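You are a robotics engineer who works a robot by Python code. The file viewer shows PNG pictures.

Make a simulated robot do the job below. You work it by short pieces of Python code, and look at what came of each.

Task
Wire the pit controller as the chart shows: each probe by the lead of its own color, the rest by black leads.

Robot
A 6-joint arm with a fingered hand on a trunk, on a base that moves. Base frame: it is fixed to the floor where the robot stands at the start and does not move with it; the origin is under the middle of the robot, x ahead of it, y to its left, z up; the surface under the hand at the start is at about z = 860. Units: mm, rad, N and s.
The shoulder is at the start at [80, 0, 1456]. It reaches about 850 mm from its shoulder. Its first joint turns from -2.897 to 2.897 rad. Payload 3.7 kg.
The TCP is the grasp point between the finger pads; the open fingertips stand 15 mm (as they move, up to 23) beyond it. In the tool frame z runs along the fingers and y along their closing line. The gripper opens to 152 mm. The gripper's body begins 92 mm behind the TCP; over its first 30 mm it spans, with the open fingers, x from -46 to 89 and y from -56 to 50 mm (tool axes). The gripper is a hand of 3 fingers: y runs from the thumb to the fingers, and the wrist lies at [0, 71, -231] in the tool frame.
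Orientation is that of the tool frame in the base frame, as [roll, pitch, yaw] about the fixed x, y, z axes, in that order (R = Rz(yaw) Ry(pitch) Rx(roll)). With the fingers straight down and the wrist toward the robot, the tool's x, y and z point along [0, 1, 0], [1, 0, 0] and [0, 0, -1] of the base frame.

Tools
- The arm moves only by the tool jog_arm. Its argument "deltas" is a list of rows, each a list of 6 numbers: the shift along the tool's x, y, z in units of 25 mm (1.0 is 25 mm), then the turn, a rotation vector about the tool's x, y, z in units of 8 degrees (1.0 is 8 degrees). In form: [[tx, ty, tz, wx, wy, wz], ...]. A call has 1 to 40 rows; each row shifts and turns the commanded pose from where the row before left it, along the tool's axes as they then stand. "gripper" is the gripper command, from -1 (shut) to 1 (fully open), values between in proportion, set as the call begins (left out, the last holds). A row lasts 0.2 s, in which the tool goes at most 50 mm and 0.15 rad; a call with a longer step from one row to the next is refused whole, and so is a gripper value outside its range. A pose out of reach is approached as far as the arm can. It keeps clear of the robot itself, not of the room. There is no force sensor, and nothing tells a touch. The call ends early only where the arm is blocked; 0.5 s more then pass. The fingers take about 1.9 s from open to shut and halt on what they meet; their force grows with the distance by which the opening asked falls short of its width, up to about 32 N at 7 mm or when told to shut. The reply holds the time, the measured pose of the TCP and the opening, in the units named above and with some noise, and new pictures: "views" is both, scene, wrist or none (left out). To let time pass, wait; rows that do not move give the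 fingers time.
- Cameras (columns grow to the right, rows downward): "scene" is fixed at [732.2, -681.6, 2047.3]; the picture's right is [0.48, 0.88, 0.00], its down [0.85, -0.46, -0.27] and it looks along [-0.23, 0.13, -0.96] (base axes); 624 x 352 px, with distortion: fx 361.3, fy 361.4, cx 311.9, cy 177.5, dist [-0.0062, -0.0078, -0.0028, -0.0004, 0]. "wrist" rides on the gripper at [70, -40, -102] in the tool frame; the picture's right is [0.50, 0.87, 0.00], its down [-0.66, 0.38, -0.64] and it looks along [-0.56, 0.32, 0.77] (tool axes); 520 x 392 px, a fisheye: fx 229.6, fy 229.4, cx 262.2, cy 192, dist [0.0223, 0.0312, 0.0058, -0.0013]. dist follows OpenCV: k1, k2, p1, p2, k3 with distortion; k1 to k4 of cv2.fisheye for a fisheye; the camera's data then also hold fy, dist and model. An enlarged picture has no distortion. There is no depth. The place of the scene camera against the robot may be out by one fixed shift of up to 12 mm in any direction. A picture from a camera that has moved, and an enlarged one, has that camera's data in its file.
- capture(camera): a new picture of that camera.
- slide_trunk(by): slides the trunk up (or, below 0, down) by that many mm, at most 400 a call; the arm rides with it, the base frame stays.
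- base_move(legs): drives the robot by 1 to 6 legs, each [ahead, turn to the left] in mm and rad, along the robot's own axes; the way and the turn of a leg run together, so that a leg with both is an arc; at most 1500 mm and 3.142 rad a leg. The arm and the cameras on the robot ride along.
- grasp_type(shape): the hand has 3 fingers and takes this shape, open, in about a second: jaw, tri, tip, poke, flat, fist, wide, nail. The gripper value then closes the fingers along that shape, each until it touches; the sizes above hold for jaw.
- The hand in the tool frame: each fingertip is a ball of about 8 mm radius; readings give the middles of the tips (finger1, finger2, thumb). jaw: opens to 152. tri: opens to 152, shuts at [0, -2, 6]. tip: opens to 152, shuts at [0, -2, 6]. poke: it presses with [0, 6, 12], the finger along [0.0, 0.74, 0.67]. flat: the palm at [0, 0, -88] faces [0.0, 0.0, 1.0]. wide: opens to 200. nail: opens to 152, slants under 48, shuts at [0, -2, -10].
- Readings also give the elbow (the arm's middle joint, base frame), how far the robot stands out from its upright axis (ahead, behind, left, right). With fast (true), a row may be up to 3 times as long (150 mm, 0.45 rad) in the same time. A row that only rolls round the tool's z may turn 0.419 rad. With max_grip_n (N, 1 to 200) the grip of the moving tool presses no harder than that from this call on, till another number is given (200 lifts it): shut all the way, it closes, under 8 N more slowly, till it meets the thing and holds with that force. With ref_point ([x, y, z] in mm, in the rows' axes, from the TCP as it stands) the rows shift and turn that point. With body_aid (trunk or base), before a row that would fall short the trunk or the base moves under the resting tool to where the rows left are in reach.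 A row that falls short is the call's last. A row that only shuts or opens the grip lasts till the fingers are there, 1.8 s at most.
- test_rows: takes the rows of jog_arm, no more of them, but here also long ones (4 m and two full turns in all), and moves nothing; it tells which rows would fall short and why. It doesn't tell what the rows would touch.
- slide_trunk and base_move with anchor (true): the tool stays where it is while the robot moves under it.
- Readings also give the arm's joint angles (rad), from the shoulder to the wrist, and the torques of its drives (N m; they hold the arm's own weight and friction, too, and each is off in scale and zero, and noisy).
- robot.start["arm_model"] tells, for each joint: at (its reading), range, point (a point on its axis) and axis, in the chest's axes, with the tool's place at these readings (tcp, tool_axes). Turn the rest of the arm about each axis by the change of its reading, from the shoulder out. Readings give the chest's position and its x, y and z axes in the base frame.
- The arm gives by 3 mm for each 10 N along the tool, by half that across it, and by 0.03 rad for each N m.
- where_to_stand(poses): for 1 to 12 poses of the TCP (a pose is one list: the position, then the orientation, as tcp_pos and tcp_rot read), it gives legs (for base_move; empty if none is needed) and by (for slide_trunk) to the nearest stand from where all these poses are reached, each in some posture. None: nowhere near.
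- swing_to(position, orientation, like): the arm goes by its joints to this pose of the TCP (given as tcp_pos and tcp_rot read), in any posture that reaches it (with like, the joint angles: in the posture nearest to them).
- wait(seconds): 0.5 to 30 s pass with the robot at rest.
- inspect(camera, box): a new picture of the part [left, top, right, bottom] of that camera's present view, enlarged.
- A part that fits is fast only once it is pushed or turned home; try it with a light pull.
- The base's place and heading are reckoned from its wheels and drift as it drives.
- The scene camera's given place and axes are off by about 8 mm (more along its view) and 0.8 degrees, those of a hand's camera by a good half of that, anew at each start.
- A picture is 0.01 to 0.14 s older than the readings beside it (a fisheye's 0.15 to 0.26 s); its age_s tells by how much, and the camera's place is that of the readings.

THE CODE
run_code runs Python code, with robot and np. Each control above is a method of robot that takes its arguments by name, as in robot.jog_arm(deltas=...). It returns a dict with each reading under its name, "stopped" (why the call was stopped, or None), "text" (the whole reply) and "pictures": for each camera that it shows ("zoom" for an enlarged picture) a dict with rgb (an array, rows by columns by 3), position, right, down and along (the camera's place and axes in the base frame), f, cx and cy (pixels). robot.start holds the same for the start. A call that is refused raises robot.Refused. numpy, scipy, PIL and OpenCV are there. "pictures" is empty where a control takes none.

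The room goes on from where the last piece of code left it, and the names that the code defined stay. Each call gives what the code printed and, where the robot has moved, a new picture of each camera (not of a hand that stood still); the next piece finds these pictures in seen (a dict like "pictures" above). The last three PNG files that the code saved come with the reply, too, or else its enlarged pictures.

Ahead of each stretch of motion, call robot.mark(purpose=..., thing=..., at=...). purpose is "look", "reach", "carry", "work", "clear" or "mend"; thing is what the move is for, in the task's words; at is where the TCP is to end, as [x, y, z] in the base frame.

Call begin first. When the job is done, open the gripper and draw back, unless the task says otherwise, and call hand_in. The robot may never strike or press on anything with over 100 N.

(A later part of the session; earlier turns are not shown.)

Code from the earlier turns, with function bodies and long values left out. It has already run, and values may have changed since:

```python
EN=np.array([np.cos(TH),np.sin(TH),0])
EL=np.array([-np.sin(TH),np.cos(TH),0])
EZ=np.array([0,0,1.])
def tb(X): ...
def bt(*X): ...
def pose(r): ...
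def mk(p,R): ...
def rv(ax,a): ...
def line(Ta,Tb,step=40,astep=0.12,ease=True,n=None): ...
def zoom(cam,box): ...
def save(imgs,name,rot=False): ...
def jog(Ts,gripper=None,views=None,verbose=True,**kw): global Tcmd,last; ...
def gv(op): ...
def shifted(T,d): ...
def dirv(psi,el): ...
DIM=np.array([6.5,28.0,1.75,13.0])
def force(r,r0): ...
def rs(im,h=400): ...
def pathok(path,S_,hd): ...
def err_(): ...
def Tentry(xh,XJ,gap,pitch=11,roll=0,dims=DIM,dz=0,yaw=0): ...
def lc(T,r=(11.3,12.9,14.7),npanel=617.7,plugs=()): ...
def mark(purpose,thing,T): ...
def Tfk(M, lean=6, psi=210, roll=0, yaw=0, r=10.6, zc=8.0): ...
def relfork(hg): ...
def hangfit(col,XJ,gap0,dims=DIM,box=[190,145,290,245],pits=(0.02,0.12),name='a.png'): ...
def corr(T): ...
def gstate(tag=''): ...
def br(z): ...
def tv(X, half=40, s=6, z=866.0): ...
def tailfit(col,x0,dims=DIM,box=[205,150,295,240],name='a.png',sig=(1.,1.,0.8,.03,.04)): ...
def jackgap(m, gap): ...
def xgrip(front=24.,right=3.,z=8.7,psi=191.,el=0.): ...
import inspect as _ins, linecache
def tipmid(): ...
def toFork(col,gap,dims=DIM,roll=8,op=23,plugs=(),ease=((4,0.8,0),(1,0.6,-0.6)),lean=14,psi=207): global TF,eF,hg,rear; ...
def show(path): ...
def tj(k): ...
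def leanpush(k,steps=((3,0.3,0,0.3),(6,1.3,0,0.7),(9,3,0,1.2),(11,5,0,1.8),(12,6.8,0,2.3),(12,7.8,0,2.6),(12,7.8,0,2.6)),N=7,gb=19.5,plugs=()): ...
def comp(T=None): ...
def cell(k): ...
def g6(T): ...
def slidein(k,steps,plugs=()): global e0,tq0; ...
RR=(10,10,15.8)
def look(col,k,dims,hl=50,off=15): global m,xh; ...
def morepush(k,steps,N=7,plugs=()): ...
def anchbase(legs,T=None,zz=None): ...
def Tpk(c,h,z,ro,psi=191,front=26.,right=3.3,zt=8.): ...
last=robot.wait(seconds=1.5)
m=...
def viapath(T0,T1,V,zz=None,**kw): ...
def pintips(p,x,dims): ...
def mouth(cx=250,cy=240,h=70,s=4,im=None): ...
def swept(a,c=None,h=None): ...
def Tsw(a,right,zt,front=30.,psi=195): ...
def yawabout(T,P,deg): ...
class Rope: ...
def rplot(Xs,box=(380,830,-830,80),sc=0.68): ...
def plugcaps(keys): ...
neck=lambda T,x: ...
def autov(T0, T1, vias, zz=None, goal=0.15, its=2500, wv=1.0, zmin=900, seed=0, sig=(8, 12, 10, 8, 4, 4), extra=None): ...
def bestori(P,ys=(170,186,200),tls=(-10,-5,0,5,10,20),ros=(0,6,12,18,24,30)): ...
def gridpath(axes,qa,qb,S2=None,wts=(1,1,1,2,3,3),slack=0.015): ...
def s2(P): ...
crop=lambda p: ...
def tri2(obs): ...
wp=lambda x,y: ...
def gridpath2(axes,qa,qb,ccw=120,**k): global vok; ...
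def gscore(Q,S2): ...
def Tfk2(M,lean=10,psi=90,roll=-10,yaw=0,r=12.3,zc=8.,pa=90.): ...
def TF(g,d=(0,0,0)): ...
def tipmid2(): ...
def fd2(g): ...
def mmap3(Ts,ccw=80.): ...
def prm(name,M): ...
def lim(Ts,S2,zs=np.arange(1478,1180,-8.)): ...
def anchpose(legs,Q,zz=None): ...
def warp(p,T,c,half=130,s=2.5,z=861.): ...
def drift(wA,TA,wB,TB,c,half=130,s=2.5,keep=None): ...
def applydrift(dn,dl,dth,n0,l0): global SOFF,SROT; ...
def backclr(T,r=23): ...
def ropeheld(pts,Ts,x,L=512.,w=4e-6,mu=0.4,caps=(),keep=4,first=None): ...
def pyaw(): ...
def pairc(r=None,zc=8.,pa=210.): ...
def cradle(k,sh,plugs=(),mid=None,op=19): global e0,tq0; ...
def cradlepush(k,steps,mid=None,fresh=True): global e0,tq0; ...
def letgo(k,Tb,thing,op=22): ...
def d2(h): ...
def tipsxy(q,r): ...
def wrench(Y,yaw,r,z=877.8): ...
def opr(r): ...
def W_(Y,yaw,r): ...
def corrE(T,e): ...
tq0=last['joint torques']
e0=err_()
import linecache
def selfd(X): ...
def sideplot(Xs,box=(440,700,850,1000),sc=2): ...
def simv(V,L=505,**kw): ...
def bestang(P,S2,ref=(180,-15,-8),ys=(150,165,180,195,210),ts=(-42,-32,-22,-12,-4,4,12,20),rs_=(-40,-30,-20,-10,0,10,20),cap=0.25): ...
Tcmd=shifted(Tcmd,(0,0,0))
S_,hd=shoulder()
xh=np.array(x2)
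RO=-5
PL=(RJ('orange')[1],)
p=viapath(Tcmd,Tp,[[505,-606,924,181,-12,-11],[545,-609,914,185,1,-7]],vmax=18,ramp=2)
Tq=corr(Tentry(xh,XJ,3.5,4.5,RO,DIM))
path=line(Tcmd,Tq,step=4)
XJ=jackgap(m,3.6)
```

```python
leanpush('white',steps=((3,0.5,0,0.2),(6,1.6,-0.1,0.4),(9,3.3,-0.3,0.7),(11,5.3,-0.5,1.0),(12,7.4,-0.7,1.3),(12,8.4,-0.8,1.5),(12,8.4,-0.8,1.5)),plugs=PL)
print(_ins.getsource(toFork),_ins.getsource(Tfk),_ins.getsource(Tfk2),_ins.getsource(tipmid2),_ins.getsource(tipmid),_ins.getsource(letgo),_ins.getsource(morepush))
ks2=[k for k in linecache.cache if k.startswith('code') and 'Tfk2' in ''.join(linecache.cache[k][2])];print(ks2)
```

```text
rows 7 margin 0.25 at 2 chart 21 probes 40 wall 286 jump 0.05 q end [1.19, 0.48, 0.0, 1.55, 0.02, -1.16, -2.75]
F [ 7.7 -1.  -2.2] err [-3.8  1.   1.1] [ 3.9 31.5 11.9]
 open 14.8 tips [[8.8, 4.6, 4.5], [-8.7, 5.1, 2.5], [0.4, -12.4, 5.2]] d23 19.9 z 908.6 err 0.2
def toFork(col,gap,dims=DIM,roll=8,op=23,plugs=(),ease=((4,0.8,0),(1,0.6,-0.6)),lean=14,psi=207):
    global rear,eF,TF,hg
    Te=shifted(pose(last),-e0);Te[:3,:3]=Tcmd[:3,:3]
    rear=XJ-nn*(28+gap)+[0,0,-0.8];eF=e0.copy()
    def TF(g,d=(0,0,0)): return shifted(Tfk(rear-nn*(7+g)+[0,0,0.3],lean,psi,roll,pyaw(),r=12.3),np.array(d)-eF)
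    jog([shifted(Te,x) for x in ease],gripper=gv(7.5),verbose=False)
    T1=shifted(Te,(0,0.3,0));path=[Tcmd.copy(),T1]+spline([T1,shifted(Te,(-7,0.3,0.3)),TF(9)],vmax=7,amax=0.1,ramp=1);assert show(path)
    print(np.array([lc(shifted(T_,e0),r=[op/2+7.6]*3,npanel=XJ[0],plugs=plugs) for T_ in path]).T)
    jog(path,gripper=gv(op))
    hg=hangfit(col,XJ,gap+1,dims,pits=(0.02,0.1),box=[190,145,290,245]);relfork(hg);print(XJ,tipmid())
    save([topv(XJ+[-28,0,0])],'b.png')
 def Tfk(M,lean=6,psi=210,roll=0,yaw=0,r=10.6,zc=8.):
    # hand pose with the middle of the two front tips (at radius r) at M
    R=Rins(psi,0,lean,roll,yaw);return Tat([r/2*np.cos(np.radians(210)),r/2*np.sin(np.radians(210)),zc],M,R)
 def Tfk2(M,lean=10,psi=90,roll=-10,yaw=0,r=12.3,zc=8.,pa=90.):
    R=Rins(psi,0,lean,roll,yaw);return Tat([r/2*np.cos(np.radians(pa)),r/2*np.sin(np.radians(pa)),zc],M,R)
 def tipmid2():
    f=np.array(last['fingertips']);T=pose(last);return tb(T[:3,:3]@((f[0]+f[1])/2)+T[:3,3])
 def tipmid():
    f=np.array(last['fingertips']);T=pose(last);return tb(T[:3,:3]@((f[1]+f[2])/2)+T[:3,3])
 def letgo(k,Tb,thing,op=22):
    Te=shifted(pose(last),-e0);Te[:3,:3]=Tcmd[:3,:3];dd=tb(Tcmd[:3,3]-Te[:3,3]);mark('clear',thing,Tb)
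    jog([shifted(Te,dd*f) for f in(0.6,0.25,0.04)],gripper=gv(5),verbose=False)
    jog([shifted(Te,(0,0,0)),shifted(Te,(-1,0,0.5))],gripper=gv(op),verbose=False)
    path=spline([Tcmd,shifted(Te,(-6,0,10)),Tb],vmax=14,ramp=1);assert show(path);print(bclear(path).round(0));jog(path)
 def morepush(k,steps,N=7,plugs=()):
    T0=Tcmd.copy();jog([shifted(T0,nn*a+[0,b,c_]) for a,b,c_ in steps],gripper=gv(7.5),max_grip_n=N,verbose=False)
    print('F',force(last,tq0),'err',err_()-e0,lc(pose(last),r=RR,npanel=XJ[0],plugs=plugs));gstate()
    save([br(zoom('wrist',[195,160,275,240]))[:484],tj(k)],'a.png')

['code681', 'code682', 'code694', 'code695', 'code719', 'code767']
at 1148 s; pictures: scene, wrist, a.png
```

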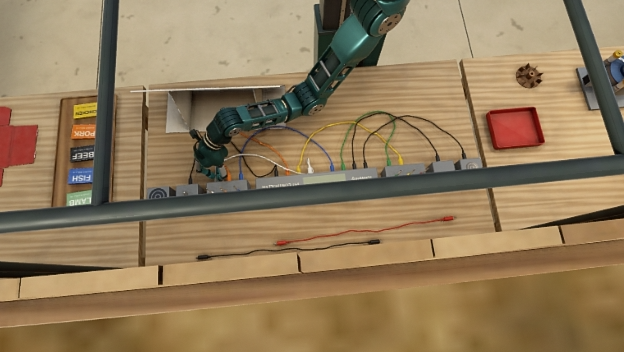

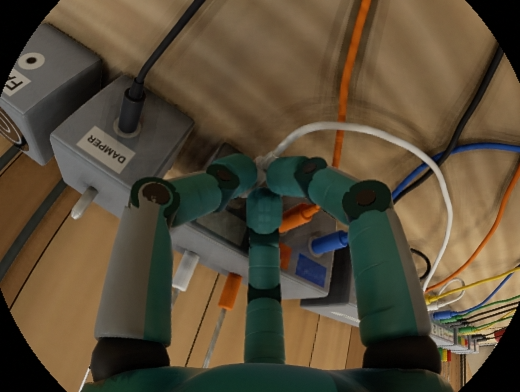

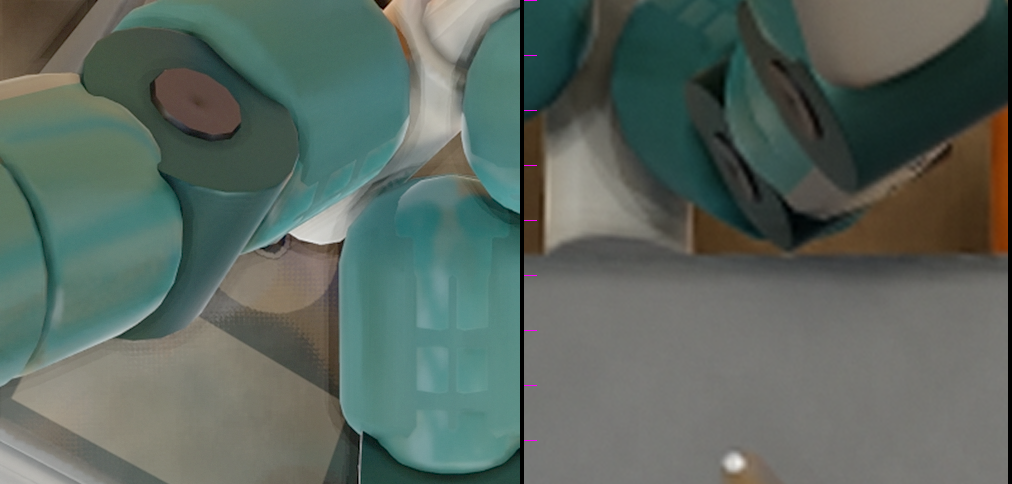

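```python
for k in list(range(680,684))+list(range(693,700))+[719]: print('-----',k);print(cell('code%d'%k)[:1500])
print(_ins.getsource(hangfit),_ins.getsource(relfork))
save([br(zoom('wrist',[205,135,305,240])),tj('white'),rs(tv((585,-611),30,8,z=900),484)],'a.png')
```

```text
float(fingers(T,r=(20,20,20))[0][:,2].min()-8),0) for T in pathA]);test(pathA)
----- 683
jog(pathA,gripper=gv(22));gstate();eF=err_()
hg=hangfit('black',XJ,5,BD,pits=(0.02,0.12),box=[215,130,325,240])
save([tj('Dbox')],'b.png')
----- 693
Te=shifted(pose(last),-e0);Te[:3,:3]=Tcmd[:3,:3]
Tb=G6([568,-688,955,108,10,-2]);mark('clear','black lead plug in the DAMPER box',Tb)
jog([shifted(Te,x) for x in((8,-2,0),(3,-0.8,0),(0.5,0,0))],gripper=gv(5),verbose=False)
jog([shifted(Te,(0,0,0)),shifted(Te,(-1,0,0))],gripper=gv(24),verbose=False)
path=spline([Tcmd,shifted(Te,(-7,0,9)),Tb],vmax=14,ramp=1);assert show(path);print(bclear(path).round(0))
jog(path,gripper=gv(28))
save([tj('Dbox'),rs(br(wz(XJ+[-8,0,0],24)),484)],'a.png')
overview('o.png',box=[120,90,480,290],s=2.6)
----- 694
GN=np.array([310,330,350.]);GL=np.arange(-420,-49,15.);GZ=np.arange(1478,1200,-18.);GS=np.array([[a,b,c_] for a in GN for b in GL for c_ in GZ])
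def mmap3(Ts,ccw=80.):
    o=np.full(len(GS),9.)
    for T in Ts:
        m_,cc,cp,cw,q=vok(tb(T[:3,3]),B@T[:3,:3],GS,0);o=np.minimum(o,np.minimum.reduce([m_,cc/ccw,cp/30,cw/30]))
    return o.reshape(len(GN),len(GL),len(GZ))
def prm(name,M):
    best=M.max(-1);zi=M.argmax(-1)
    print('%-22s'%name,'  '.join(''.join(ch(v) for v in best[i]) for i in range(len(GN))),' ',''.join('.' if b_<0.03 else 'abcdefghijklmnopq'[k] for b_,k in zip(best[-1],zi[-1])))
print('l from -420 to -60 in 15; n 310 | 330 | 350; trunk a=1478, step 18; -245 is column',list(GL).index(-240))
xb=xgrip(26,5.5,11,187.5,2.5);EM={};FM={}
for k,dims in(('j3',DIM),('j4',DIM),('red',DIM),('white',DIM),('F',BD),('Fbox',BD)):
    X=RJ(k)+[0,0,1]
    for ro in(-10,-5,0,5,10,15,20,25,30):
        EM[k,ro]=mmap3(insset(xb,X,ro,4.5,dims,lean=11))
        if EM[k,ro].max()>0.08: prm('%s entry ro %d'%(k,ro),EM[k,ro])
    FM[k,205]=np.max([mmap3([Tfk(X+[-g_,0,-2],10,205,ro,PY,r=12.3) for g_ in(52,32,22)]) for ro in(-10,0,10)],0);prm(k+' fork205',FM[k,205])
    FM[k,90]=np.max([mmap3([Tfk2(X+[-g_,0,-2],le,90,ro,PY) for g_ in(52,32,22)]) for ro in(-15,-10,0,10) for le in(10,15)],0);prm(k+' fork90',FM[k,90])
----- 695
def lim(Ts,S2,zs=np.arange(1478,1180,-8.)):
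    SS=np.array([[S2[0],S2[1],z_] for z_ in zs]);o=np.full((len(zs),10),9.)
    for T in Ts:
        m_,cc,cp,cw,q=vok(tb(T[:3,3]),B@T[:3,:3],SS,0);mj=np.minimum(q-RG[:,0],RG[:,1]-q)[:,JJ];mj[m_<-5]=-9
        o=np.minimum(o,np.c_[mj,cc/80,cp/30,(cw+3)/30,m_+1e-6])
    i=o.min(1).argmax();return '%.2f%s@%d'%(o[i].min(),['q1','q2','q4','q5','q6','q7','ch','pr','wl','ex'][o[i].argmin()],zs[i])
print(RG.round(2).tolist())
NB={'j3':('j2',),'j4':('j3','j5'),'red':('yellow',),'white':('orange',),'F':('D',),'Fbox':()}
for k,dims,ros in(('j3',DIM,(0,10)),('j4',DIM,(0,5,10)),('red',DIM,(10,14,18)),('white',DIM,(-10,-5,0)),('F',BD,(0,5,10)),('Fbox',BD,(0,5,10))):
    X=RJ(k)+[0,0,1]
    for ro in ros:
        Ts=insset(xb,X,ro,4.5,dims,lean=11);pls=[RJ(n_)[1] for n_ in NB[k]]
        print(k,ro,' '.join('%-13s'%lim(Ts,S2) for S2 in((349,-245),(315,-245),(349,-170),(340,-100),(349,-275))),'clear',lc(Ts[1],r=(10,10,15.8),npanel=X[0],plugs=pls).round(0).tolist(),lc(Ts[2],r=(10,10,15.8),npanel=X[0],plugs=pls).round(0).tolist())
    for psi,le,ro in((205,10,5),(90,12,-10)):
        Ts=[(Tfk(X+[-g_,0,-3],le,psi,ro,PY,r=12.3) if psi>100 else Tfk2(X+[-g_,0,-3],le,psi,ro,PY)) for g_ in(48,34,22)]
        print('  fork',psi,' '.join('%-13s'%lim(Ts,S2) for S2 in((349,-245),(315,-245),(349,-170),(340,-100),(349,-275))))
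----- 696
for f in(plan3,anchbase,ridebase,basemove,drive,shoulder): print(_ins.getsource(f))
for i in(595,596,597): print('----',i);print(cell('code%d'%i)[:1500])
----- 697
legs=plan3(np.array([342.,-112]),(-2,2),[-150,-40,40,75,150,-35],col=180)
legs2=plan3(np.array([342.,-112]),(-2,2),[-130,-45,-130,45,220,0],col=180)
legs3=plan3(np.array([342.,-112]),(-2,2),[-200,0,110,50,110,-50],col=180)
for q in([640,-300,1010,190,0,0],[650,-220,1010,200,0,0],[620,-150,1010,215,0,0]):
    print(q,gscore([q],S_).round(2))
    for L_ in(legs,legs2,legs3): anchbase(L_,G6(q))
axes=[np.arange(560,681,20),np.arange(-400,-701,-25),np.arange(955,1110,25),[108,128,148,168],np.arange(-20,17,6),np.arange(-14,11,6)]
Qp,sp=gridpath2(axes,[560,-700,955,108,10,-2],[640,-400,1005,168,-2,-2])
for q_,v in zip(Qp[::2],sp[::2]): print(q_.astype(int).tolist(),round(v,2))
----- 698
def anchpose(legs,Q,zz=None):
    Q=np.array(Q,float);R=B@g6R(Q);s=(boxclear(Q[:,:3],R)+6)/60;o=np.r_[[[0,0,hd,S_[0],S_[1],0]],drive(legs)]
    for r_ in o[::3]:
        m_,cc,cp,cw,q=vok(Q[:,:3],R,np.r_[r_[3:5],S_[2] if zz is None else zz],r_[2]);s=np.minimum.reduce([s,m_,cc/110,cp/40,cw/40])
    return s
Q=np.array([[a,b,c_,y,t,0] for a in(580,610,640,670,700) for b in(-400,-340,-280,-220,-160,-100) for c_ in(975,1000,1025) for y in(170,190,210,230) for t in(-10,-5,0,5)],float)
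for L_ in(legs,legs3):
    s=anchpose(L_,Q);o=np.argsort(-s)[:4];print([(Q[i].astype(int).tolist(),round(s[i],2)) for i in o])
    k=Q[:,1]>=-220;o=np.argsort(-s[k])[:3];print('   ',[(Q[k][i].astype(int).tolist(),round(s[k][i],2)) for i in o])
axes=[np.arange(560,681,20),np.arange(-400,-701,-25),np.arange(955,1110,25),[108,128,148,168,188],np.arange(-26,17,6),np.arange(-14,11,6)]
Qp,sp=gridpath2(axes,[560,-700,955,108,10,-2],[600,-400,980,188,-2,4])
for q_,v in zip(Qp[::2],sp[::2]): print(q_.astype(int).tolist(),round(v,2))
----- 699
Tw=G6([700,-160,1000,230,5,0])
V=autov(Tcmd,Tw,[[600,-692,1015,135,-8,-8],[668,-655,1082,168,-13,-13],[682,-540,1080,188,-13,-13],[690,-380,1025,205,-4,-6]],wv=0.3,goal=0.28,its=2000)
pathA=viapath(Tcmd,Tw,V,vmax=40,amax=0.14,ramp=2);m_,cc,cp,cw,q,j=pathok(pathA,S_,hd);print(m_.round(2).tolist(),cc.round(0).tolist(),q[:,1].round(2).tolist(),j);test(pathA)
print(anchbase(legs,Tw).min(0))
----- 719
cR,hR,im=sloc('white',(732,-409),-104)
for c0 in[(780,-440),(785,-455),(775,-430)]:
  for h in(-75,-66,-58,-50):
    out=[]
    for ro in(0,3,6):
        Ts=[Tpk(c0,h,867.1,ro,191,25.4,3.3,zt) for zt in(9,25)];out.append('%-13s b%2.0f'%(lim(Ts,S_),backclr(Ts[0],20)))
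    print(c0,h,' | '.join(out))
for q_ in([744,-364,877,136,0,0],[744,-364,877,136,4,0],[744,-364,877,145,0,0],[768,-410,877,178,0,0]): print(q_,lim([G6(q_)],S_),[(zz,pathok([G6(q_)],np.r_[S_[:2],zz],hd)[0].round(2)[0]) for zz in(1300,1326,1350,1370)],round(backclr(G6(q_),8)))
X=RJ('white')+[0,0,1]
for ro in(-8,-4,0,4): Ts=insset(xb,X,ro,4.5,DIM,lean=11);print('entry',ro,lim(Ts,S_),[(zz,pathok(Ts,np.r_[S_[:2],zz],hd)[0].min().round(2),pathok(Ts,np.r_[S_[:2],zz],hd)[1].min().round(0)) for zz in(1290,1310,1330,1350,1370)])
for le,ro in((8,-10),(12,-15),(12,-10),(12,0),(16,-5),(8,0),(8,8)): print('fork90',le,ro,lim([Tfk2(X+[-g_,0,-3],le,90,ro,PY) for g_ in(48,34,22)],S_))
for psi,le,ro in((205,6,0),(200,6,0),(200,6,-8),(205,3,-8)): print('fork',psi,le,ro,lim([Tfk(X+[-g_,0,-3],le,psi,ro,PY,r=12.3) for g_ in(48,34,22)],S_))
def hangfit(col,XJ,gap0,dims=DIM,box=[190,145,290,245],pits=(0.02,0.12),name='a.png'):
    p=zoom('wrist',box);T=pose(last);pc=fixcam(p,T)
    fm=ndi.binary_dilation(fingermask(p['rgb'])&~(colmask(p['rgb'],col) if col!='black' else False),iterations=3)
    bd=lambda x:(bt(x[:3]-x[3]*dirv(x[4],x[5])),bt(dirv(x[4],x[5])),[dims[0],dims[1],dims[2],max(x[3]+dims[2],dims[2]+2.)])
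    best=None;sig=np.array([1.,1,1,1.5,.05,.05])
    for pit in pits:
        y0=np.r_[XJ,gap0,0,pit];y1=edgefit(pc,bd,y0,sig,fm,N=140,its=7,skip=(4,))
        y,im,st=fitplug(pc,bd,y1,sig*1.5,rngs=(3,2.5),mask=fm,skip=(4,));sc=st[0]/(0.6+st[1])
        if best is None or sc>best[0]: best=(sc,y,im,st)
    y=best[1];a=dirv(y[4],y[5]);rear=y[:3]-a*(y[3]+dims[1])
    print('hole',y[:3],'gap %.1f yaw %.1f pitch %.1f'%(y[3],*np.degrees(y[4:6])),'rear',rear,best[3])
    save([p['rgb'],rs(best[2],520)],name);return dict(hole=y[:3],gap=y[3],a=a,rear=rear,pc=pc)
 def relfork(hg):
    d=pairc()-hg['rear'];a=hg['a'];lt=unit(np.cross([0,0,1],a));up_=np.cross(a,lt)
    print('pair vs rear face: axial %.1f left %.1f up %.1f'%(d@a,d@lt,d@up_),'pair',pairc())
at 1148 s; pictures: a.png
```

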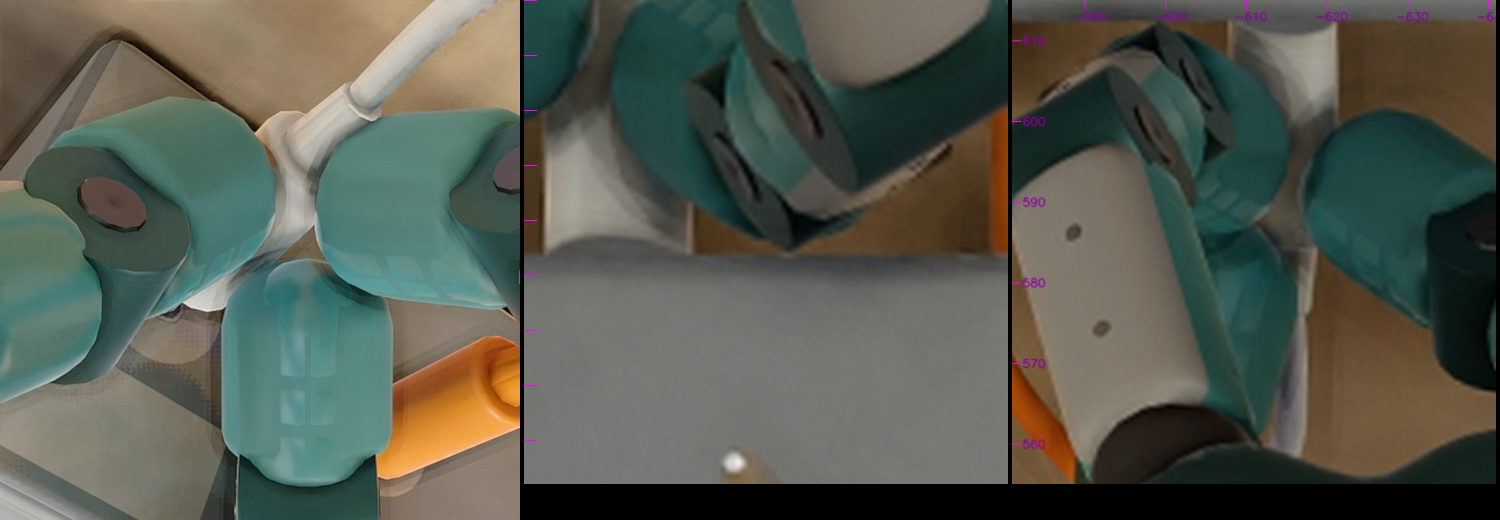

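```python
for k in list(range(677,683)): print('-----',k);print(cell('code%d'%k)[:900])
x3=tailfit('white',xgrip(24.5,4.5,14,190,0),DIM,name='b.png',sig=(2,2,2.5,.06,.1))
Tm=pose(last);Fw=tb(Tm[:3,:3]@x3[:3]+Tm[:3,3]);aw=tb(Tm[:3,:3]@dirv(x3[3],x3[4]));print('front',Fw-XJ,'yaw,pitch',np.degrees(np.arctan2(aw[1],aw[0])),np.degrees(np.arcsin(aw[2])))
hg=hangfit('white',XJ,9,DIM,pits=(0.05,0.15,0.25),box=[205,140,300,235])
print([tb(Tm[:3,:3]@np.array(f)+Tm[:3,3])-XJ for f in last['fingertips']])
```

```text
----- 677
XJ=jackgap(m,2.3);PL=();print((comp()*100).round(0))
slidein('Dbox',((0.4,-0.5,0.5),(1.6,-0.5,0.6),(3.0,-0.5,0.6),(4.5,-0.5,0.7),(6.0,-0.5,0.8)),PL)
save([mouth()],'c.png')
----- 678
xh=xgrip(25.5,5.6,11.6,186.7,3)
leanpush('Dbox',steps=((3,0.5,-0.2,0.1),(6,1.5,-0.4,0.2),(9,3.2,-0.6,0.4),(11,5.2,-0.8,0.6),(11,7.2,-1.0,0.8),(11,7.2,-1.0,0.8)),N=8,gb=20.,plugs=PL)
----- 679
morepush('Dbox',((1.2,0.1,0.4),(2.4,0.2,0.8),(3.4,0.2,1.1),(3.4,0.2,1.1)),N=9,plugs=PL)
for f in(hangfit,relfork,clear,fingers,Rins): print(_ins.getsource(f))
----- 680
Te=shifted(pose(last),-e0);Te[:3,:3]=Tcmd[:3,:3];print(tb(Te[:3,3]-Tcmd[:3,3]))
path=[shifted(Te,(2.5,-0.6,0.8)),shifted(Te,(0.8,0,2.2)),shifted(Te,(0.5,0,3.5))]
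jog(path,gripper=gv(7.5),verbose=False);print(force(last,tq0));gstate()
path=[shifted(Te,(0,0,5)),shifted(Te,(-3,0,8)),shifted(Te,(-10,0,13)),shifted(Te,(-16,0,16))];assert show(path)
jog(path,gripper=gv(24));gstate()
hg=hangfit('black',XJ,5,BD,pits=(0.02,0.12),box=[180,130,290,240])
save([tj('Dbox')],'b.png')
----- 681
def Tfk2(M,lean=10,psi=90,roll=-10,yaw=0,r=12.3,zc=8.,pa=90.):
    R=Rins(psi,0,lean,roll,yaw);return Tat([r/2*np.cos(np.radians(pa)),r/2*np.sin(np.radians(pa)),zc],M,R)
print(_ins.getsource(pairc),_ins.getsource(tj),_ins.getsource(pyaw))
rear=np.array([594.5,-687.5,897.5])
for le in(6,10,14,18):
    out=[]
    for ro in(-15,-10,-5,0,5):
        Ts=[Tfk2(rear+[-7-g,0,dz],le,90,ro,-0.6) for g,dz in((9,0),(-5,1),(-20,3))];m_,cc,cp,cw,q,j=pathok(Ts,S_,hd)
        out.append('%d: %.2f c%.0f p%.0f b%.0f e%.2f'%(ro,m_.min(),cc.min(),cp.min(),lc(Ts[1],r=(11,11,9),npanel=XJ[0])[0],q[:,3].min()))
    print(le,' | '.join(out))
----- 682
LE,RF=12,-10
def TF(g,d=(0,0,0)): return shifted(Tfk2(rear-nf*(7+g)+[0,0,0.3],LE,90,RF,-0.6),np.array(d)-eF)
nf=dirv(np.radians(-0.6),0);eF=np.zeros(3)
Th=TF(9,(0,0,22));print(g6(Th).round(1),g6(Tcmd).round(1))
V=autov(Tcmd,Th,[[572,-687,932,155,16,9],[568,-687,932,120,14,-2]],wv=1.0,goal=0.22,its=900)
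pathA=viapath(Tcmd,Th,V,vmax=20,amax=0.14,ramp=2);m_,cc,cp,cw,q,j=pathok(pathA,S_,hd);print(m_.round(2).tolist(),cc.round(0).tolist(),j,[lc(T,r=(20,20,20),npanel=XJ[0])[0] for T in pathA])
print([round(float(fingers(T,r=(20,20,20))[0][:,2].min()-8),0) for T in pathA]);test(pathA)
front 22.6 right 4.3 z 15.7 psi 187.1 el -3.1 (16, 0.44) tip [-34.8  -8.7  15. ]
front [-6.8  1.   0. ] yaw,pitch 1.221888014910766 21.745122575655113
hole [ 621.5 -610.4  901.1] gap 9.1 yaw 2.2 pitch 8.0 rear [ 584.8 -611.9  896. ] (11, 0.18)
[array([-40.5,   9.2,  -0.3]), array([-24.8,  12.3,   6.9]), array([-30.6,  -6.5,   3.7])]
at 1148 s; pictures: b.png, a.png
```

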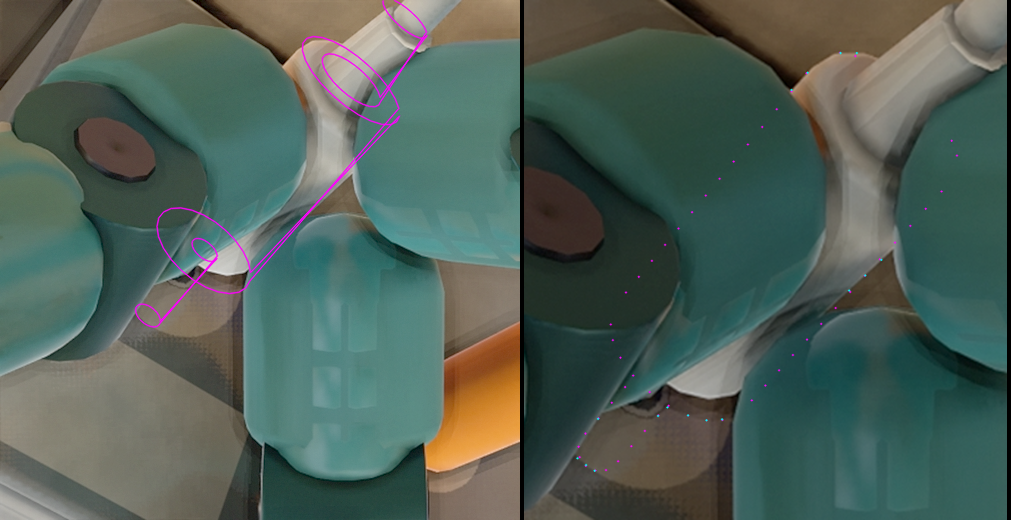

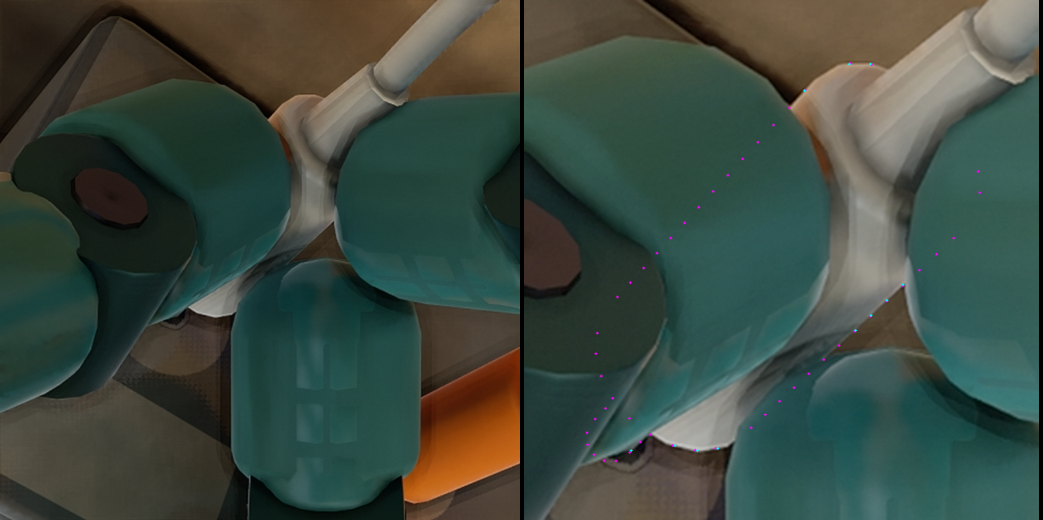

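```python
Tm=pose(last);R_=Tm[:3,:3];a=hg['a'];Fw=hg['hole']-a*hg['gap']
Ft=R_.T@(bt(Fw)-Tm[:3,3]);at=R_.T@bt(a);ps=np.arctan2(at[1],at[0]);a2_=dirv(ps,0);lt=np.array([-a2_[1],a2_[0],0])
print('now: front %.1f right %.1f z %.1f psi %.1f el %.1f'%(Ft@a2_,Ft@lt,Ft[2],np.degrees(ps)%360,np.degrees(np.arcsin(at[2]))),'contact z',(Ft-at*19)[2])
for fr,zc in((25.5,9.0),(26.5,9.0),(26,8)):
    Cw=Fw-a*19;Ct=a2_*(fr-19)+lt*4.0+[0,0,zc];Tg=mk(bt(Cw)-R_@Ct,R_);print(fr,zc,tb(Tg[:3,3]-Tm[:3,3]),[lc(shifted(Tg,d),r=RR,npanel=XJ[0],plugs=PL).tolist() for d in((0,0,0),(3,0,2),(6,0,3))],lc(Tg,r=[17.5]*3,npanel=XJ[0],plugs=PL))
print(err_(),e0,g6(Tm))
```

```text
now: front 19.9 right 5.9 z 16.6 psi 184.9 el 10.6 contact z 13.066760448100187
25.5 9.0 [-3.6 -2.5 -5.3] [[5.7, 26.2, 11.4], [3.5, 28.2, 12.7], [0.8999999999999995, 29.2, 13.1]] [ 1.6 23.7  8.3]
26.5 9.0 [-4.6 -2.5 -5.6] [[6.6000000000000005, 25.8, 11.2], [4.3, 27.8, 12.6], [1.7999999999999998, 28.8, 13.0]] [ 2.4 23.4  8.2]
26 8 [-3.8 -2.6 -6.4] [[5.6000000000000005, 25.1, 10.7], [3.3, 27.1, 12.1], [0.7999999999999998, 28.1, 12.8]] [ 1.4 22.6  8. ]
[-4.3  1.9  0.2] [-0.6  0.9 -0.9] [ 588.2 -604.7  908.6  186.4   18.7   -5. ]
at 1148 s; pictures: none, as the robot has not moved
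```

```python
R2=rv(EZ,np.radians(2.5))@Tcmd[:3,:3];R2m=rv(EZ,np.radians(2.5))@R_
a2n=dirv(np.radians(187.5),0);ltn=np.array([-a2n[1],a2n[0],0]);Ct=a2n*(25.6-19)+ltn*4.0+[0,0,8.3]
Tg=mk(bt(Fw-a*19)-R2m@Ct,R2);Tg=shifted(Tg,-e0);print(tb(Tg[:3,3]-Tcmd[:3,3]),lc(shifted(Tg,e0),r=[17.5]*3,npanel=XJ[0],plugs=PL))
T1=shifted(Tcmd,(-2.4,0.5,0.6));T2=shifted(Tcmd,(-3.6,0.2,0.6));path=[T2]+line(T2,Tg,n=2);assert show(path)
jog([T1],gripper=gv(7.5),max_grip_n=7,verbose=False)
jog(path,gripper=gv(20.5),verbose=False);gstate('open');i1=zoom('wrist',[205,140,300,235])
jog([Tcmd.copy()]*4,gripper=gv(7.5),max_grip_n=7,verbose=False);gstate('shut');print(force(last,tq0),err_()-e0)
hg=hangfit('white',XJ,9,DIM,pits=(0.05,0.15,0.25),box=[205,140,300,235])
save([br(i1)[:484],tj('white')],'b.png')
```

```text
[-7.3 -1.6 -4.9] [ 2.5 23.   7.5]
rows 3 margin 0.19 at 2 chart 15 probes 45 wall 292 jump 0.03 q end [1.22, 0.48, 0.0, 1.54, 0.08, -1.15, -2.82]
open open 20.2 tips [[11.2, 6.7, 4.1], [-11.3, 6.4, 2.9], [-0.1, -17.6, 4.9]] d23 26.6 z 903.8 err 0.3
shut open 17.2 tips [[10.3, 5.6, 4.0], [-9.0, 5.4, 3.5], [0.0, -17.3, 5.2]] d23 24.5 z 902.8 err -0.7
[ 0.5 -0.2 -1. ] [0.7 2.2 0.2]
hole [ 622.8 -609.6  901.1] gap 8.6 yaw 1.6 pitch 7.7 rear [ 586.5 -610.6  896.2] (15, 0.11)
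at 1151 s; pictures: scene, wrist, a.png, b.png
```

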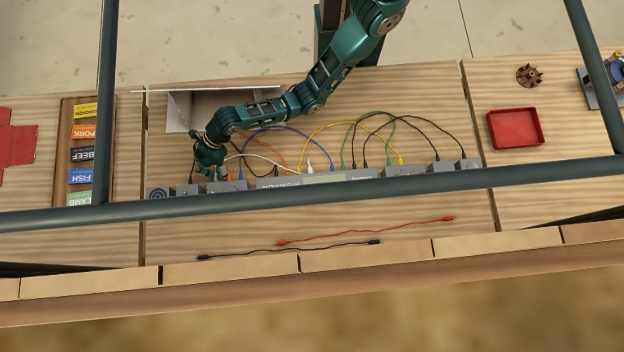

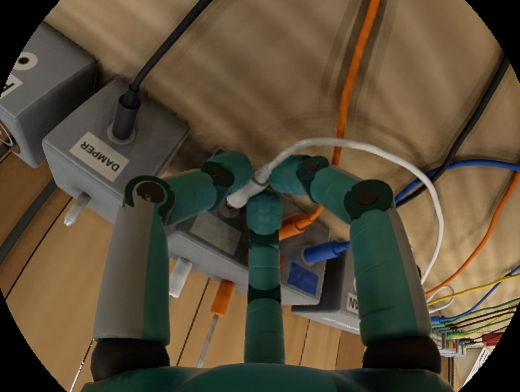

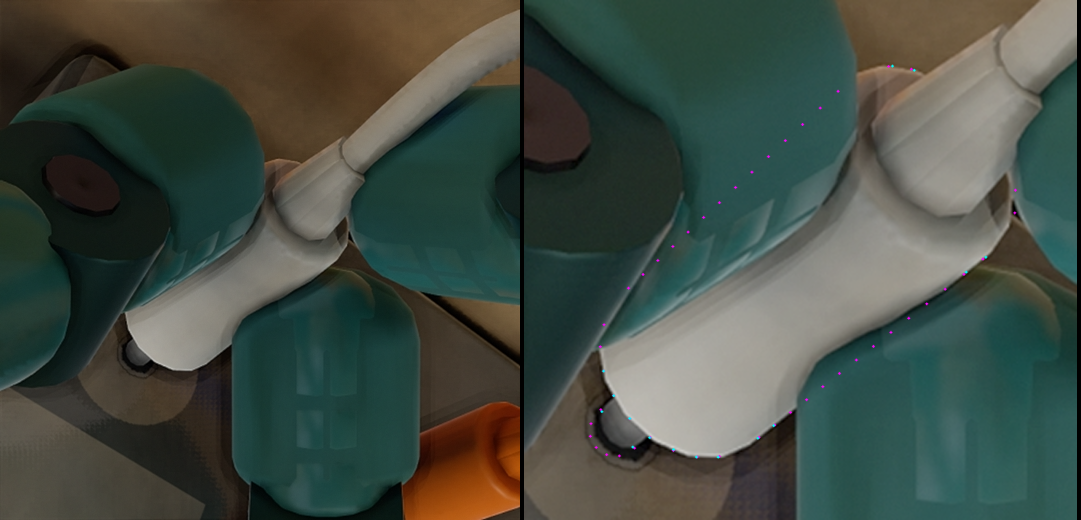

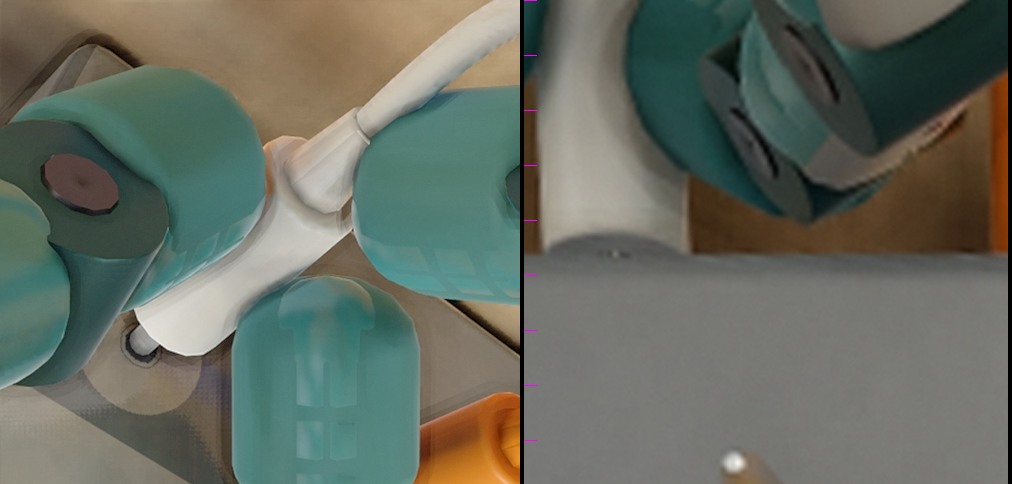

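```python
tq0=last['joint torques'];e0=err_()
morepush('white',((1.5,0,0.9),(3.3,-0.1,1.8),(5.2,-0.3,2.5),(7.2,-0.6,3.1),(8.6,-0.8,3.5),(8.6,-0.8,3.5)),N=9,plugs=PL)
```

```text
F [ 8.4 -1.9  1.2] err [-6.5 -0.  -1.8] [ 4.3 27.4 10.9]
 open 16.3 tips [[7.5, 4.1, 2.8], [-8.0, 4.3, 2.4], [0.0, -17.3, 5.2]] d23 23.2 z 904.5 err -2.5
at 1152 s; pictures: scene, wrist, a.png
```

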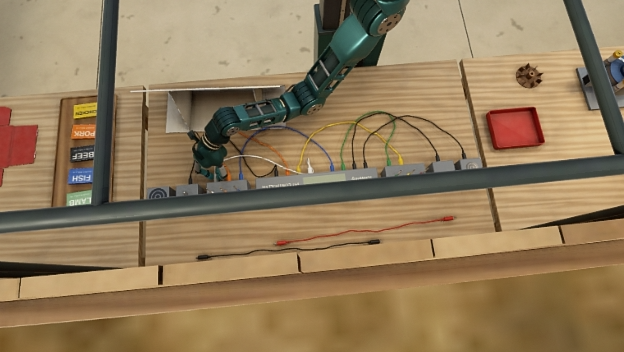

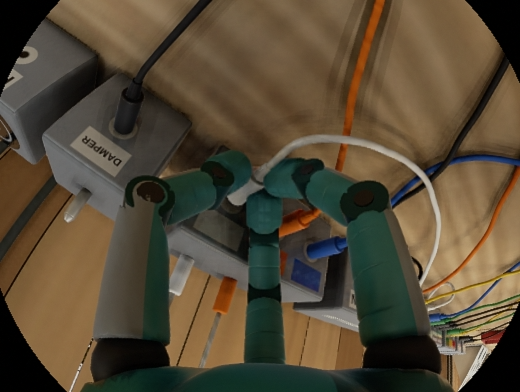

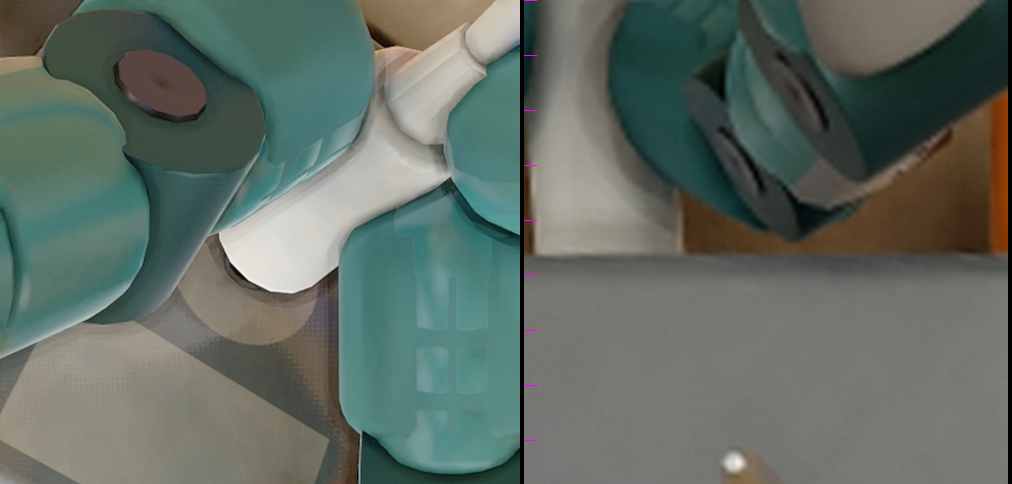

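```python
morepush('white',((1.5,-0.2,0.4),(3.0,-0.4,0.8),(4.5,-0.6,1.2),(4.5,-0.6,1.2)),N=12,plugs=PL)
hg=hangfit('white',XJ,5,DIM,pits=(0.02,0.1),box=[205,140,300,235],name='b.png')
```

```text
F [13.4 -3.5  3.1] err [-10.7   2.1  -2.7] [ 3.9 27.8  9.6]
 open 15.2 tips [[7.5, 4.1, 2.8], [-8.0, 4.3, 2.4], [0.0, -17.3, 5.2]] d23 23.2 z 904.8 err -3.4
hole [ 620.8 -610.2  900.8] gap 6.5 yaw -0.2 pitch 1.5 rear [ 586.3 -610.1  899.9] (10, 0.18)
at 1153 s; pictures: scene, wrist, a.png, b.png
```

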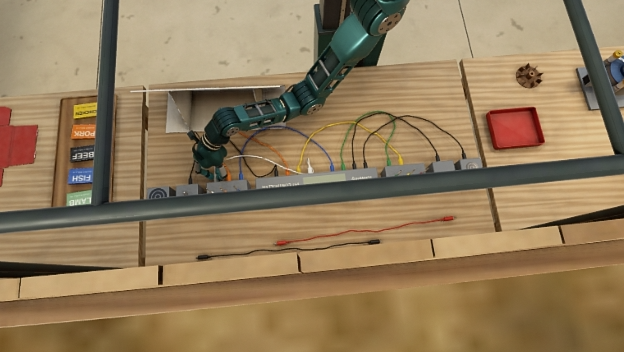

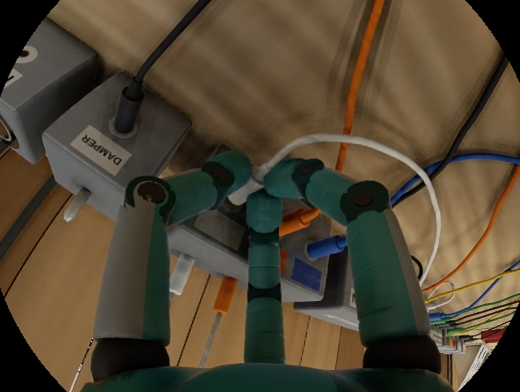

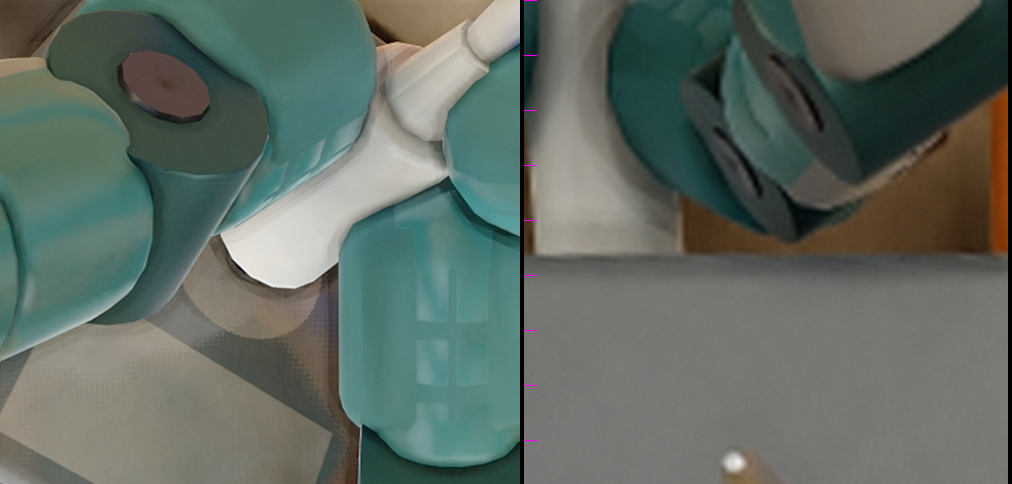

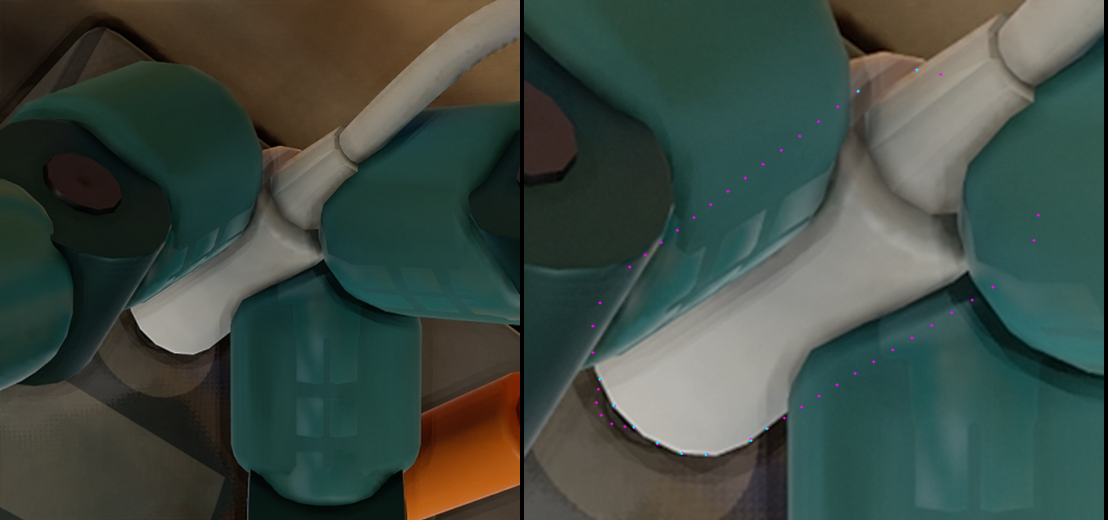

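```python
Tm=pose(last);Cc=tb(Tm[:3,:3]@np.array([-6,-5,6.])+Tm[:3,3]);print(Cc,g6(Tm))
def rotab(T,C,le=0,ro=0,ya=0):
    Rr=rv(EN,np.radians(ro))@rv(EZ,np.radians(ya))@rv(-EL,np.radians(le));P=bt(C);return mk(P+Rr@(T[:3,3]-P),Rr@T[:3,:3])
for le in (0,3,5,7):
    for ro,ya in((0,0),(-3,0),(-3,3),(2,0),(0,4)):
        T=rotab(Tm,Cc,le,ro,ya);Ts=[T,shifted(T,(7,0,0))];m_,cc,cp,cw,q,j=pathok(Ts,S_,hd)
        print(le,ro,ya,g6(T)[3:].round(0),'m %.2f cc %s'%(m_.min(),cc.round(0)),[lc(t,r=(9,9.5,17.3),npanel=XJ[0],plugs=PL).round(1).tolist() for t in Ts])
```

```text
[ 596.  -608.6  901.5] [ 587.7 -604.4  904.8  189.3   18.2   -3.5]
0 0 0 [189.  18.  -4.] m 0.19 cc [17. 20.] [[4.2, 28.1, 9.9], [-2.5, 28.1, 9.9]]
0 -3 0 [189.  18.  -7.] m 0.19 cc [21. 25.] [[3.7, 27.8, 9.0], [-2.9, 27.8, 9.0]]
0 -3 3 [192.  18.  -6.] m 0.12 cc [19. 22.] [[5.2, 27.8, 8.9], [-1.5, 27.8, 8.9]]
0 2 0 [189.  18.  -2.] m 0.19 cc [14. 17.] [[4.5, 28.3, 10.4], [-2.3, 28.3, 10.4]]
0 0 4 [194.  18.  -2.] m 0.11 cc [13. 16.] [[6.1, 28.1, 9.8], [-0.6, 28.1, 9.8]]
3 0 0 [189.  21.  -4.] m 0.19 cc [14. 17.] [[6.3, 27.4, 9.9], [-0.5, 27.4, 9.9]]
3 -3 0 [189.  21.  -7.] m 0.18 cc [16. 20.] [[5.8, 27.0, 9.0], [-0.8, 27.0, 9.0]]
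3 -3 3 [192.  21.  -5.] m 0.12 cc [14. 17.] [[7.4, 27.1, 9.0], [0.7, 27.1, 9.0]]
3 2 0 [189.  21.  -2.] m 0.19 cc [10. 13.] [[6.5, 27.6, 10.4], [-0.3, 27.6, 10.4]]
3 0 4 [193.  21.  -2.] m 0.10 cc [ 9. 11.] [[8.3, 27.4, 9.9], [1.4, 27.4, 9.9]]
5 0 0 [189.  23.  -4.] m 0.19 cc [12. 15.] [[7.7, 26.9, 9.9], [0.8, 26.9, 9.9]]
5 -3 0 [189.  23.  -7.] m 0.18 cc [13. 17.] [[7.3, 26.5, 9.1], [0.6, 26.5, 9.1]]
5 -3 3 [192.  23.  -5.] m 0.11 cc [10. 14.] [[8.8, 26.6, 9.0], [2.0, 26.6, 9.0]]
5 2 0 [189.  23.  -2.] m 0.19 cc [ 8. 11.] [[7.8, 27.1, 10.4], [1.0, 27.1, 10.4]]
5 0 4 [193.  23.  -2.] m 0.10 cc [6. 9.] [[9.6, 26.9, 9.9], [2.7, 26.9, 9.9]]
7 0 0 [189.  25.  -4.] m 0.18 cc [ 9. 12.] [[9.0, 26.4, 9.9], [2.1, 26.4, 9.9]]
7 -3 0 [189.  25.  -7.] m 0.17 cc [10. 14.] [[8.7, 26.1, 9.1], [1.9, 26.1, 9.1]]
7 -3 3 [192.  25.  -5.] m 0.10 cc [ 7. 11.] [[10.3, 26.1, 9.1], [3.3, 26.1, 9.1]]
7 2 0 [189.  25.  -2.] m 0.19 cc [6. 9.] [[9.2, 26.6, 10.5], [2.3, 26.6, 10.5]]
7 0 4 [193.  25.  -2.] m 0.09 cc [4. 7.] [[10.9, 26.4, 9.9], [4.0, 26.4, 9.9]]
at 1153 s; pictures: none, as the robot has not moved
```

```python
e=err_();T0=Tcmd.copy();Cm=Cc-e
path=[shifted(rotab(T0,Cm,le,ro,0),d) for le,ro,d in((1.7,-1,(0,0,0)),(3.4,-2,(0.3,0,0)),(5,-3,(0.8,-0.1,0.1)),(5,-3,(2.3,-0.3,0.4)),(5,-3,(3.8,-0.5,0.7)),(5,-3,(5.3,-0.7,1.0)),(5,-3,(5.3,-0.7,1.0)))]
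assert show(path);jog(path,gripper=gv(7.5),max_grip_n=14,verbose=False)
print('F',force(last,tq0),'err',err_()-e0,lc(pose(last),r=(9,9.5,17.3),npanel=XJ[0],plugs=PL),tb(pose(last)[:3,:3]@np.array([-6,-5,6.])+pose(last)[:3,3])-Cc);gstate()
save([br(zoom('wrist',[195,145,290,240]))[:484],tj('white')],'a.png')
```

```text
rows 7 margin 0.21 at 2 chart 17 probes 35 wall 282 jump 0.03 q end [1.2, 0.45, 0.0, 1.56, 0.11, -1.05, -2.78]
F [23.8 -8.6  3.1] err [-15.2   0.8  -3.9] [ 6.  26.3 10.3] [ 0.8 -2.  -0.3]
 open 15.2 tips [[7.5, 4.1, 2.8], [-7.6, 4.1, 3.5], [0.0, -17.3, 5.2]] d23 22.8 z 903.6 err -4.6
at 1155 s; pictures: scene, wrist, a.png
```

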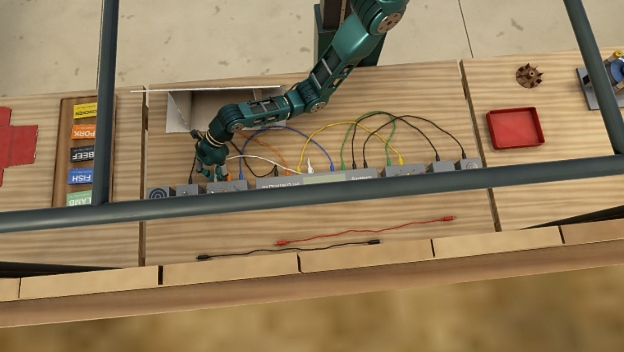

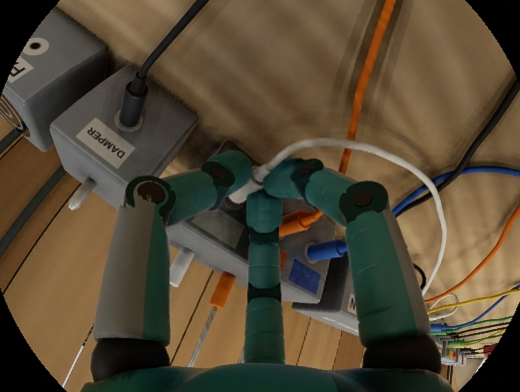

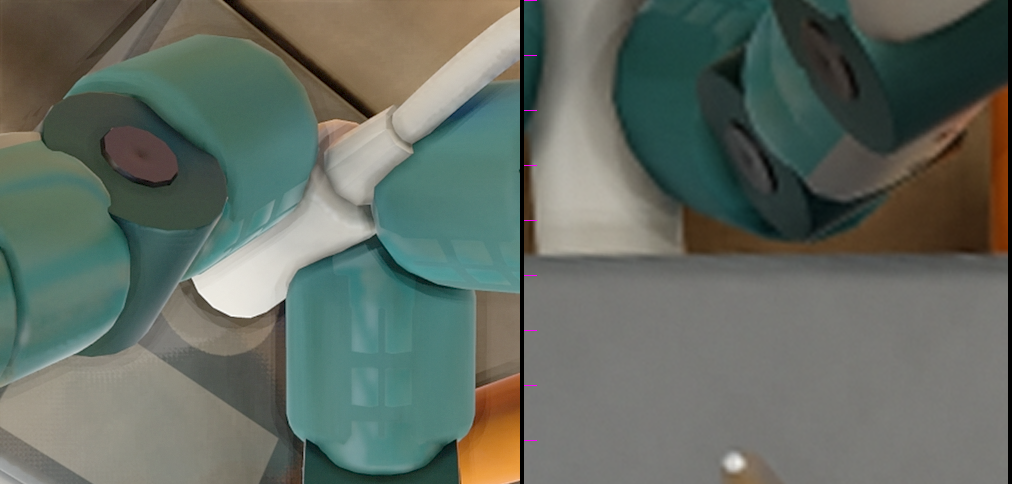

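```python
morepush('white',((-1.0,1.5,-0.5),(-1.6,3.0,-1.0),(-1.6,4.5,-1.5),(-1.6,4.5,-1.5)),N=14,plugs=PL)
print(tb(pose(last)[:3,:3]@np.array([-6,-5,6.])+pose(last)[:3,3])-Cc)
```

```text
F [12.5 -0.5  1.4] err [-8.2 -2.9 -0.6] [ 1.2 27.7 10.7]
 open 15.2 tips [[7.5, 4.1, 2.8], [-7.6, 4.1, 3.5], [0.0, -17.3, 5.2]] d23 22.8 z 905.4 err -1.3
[ 6.1 -1.3  1.6]
at 1156 s; pictures: scene, wrist, a.png
```

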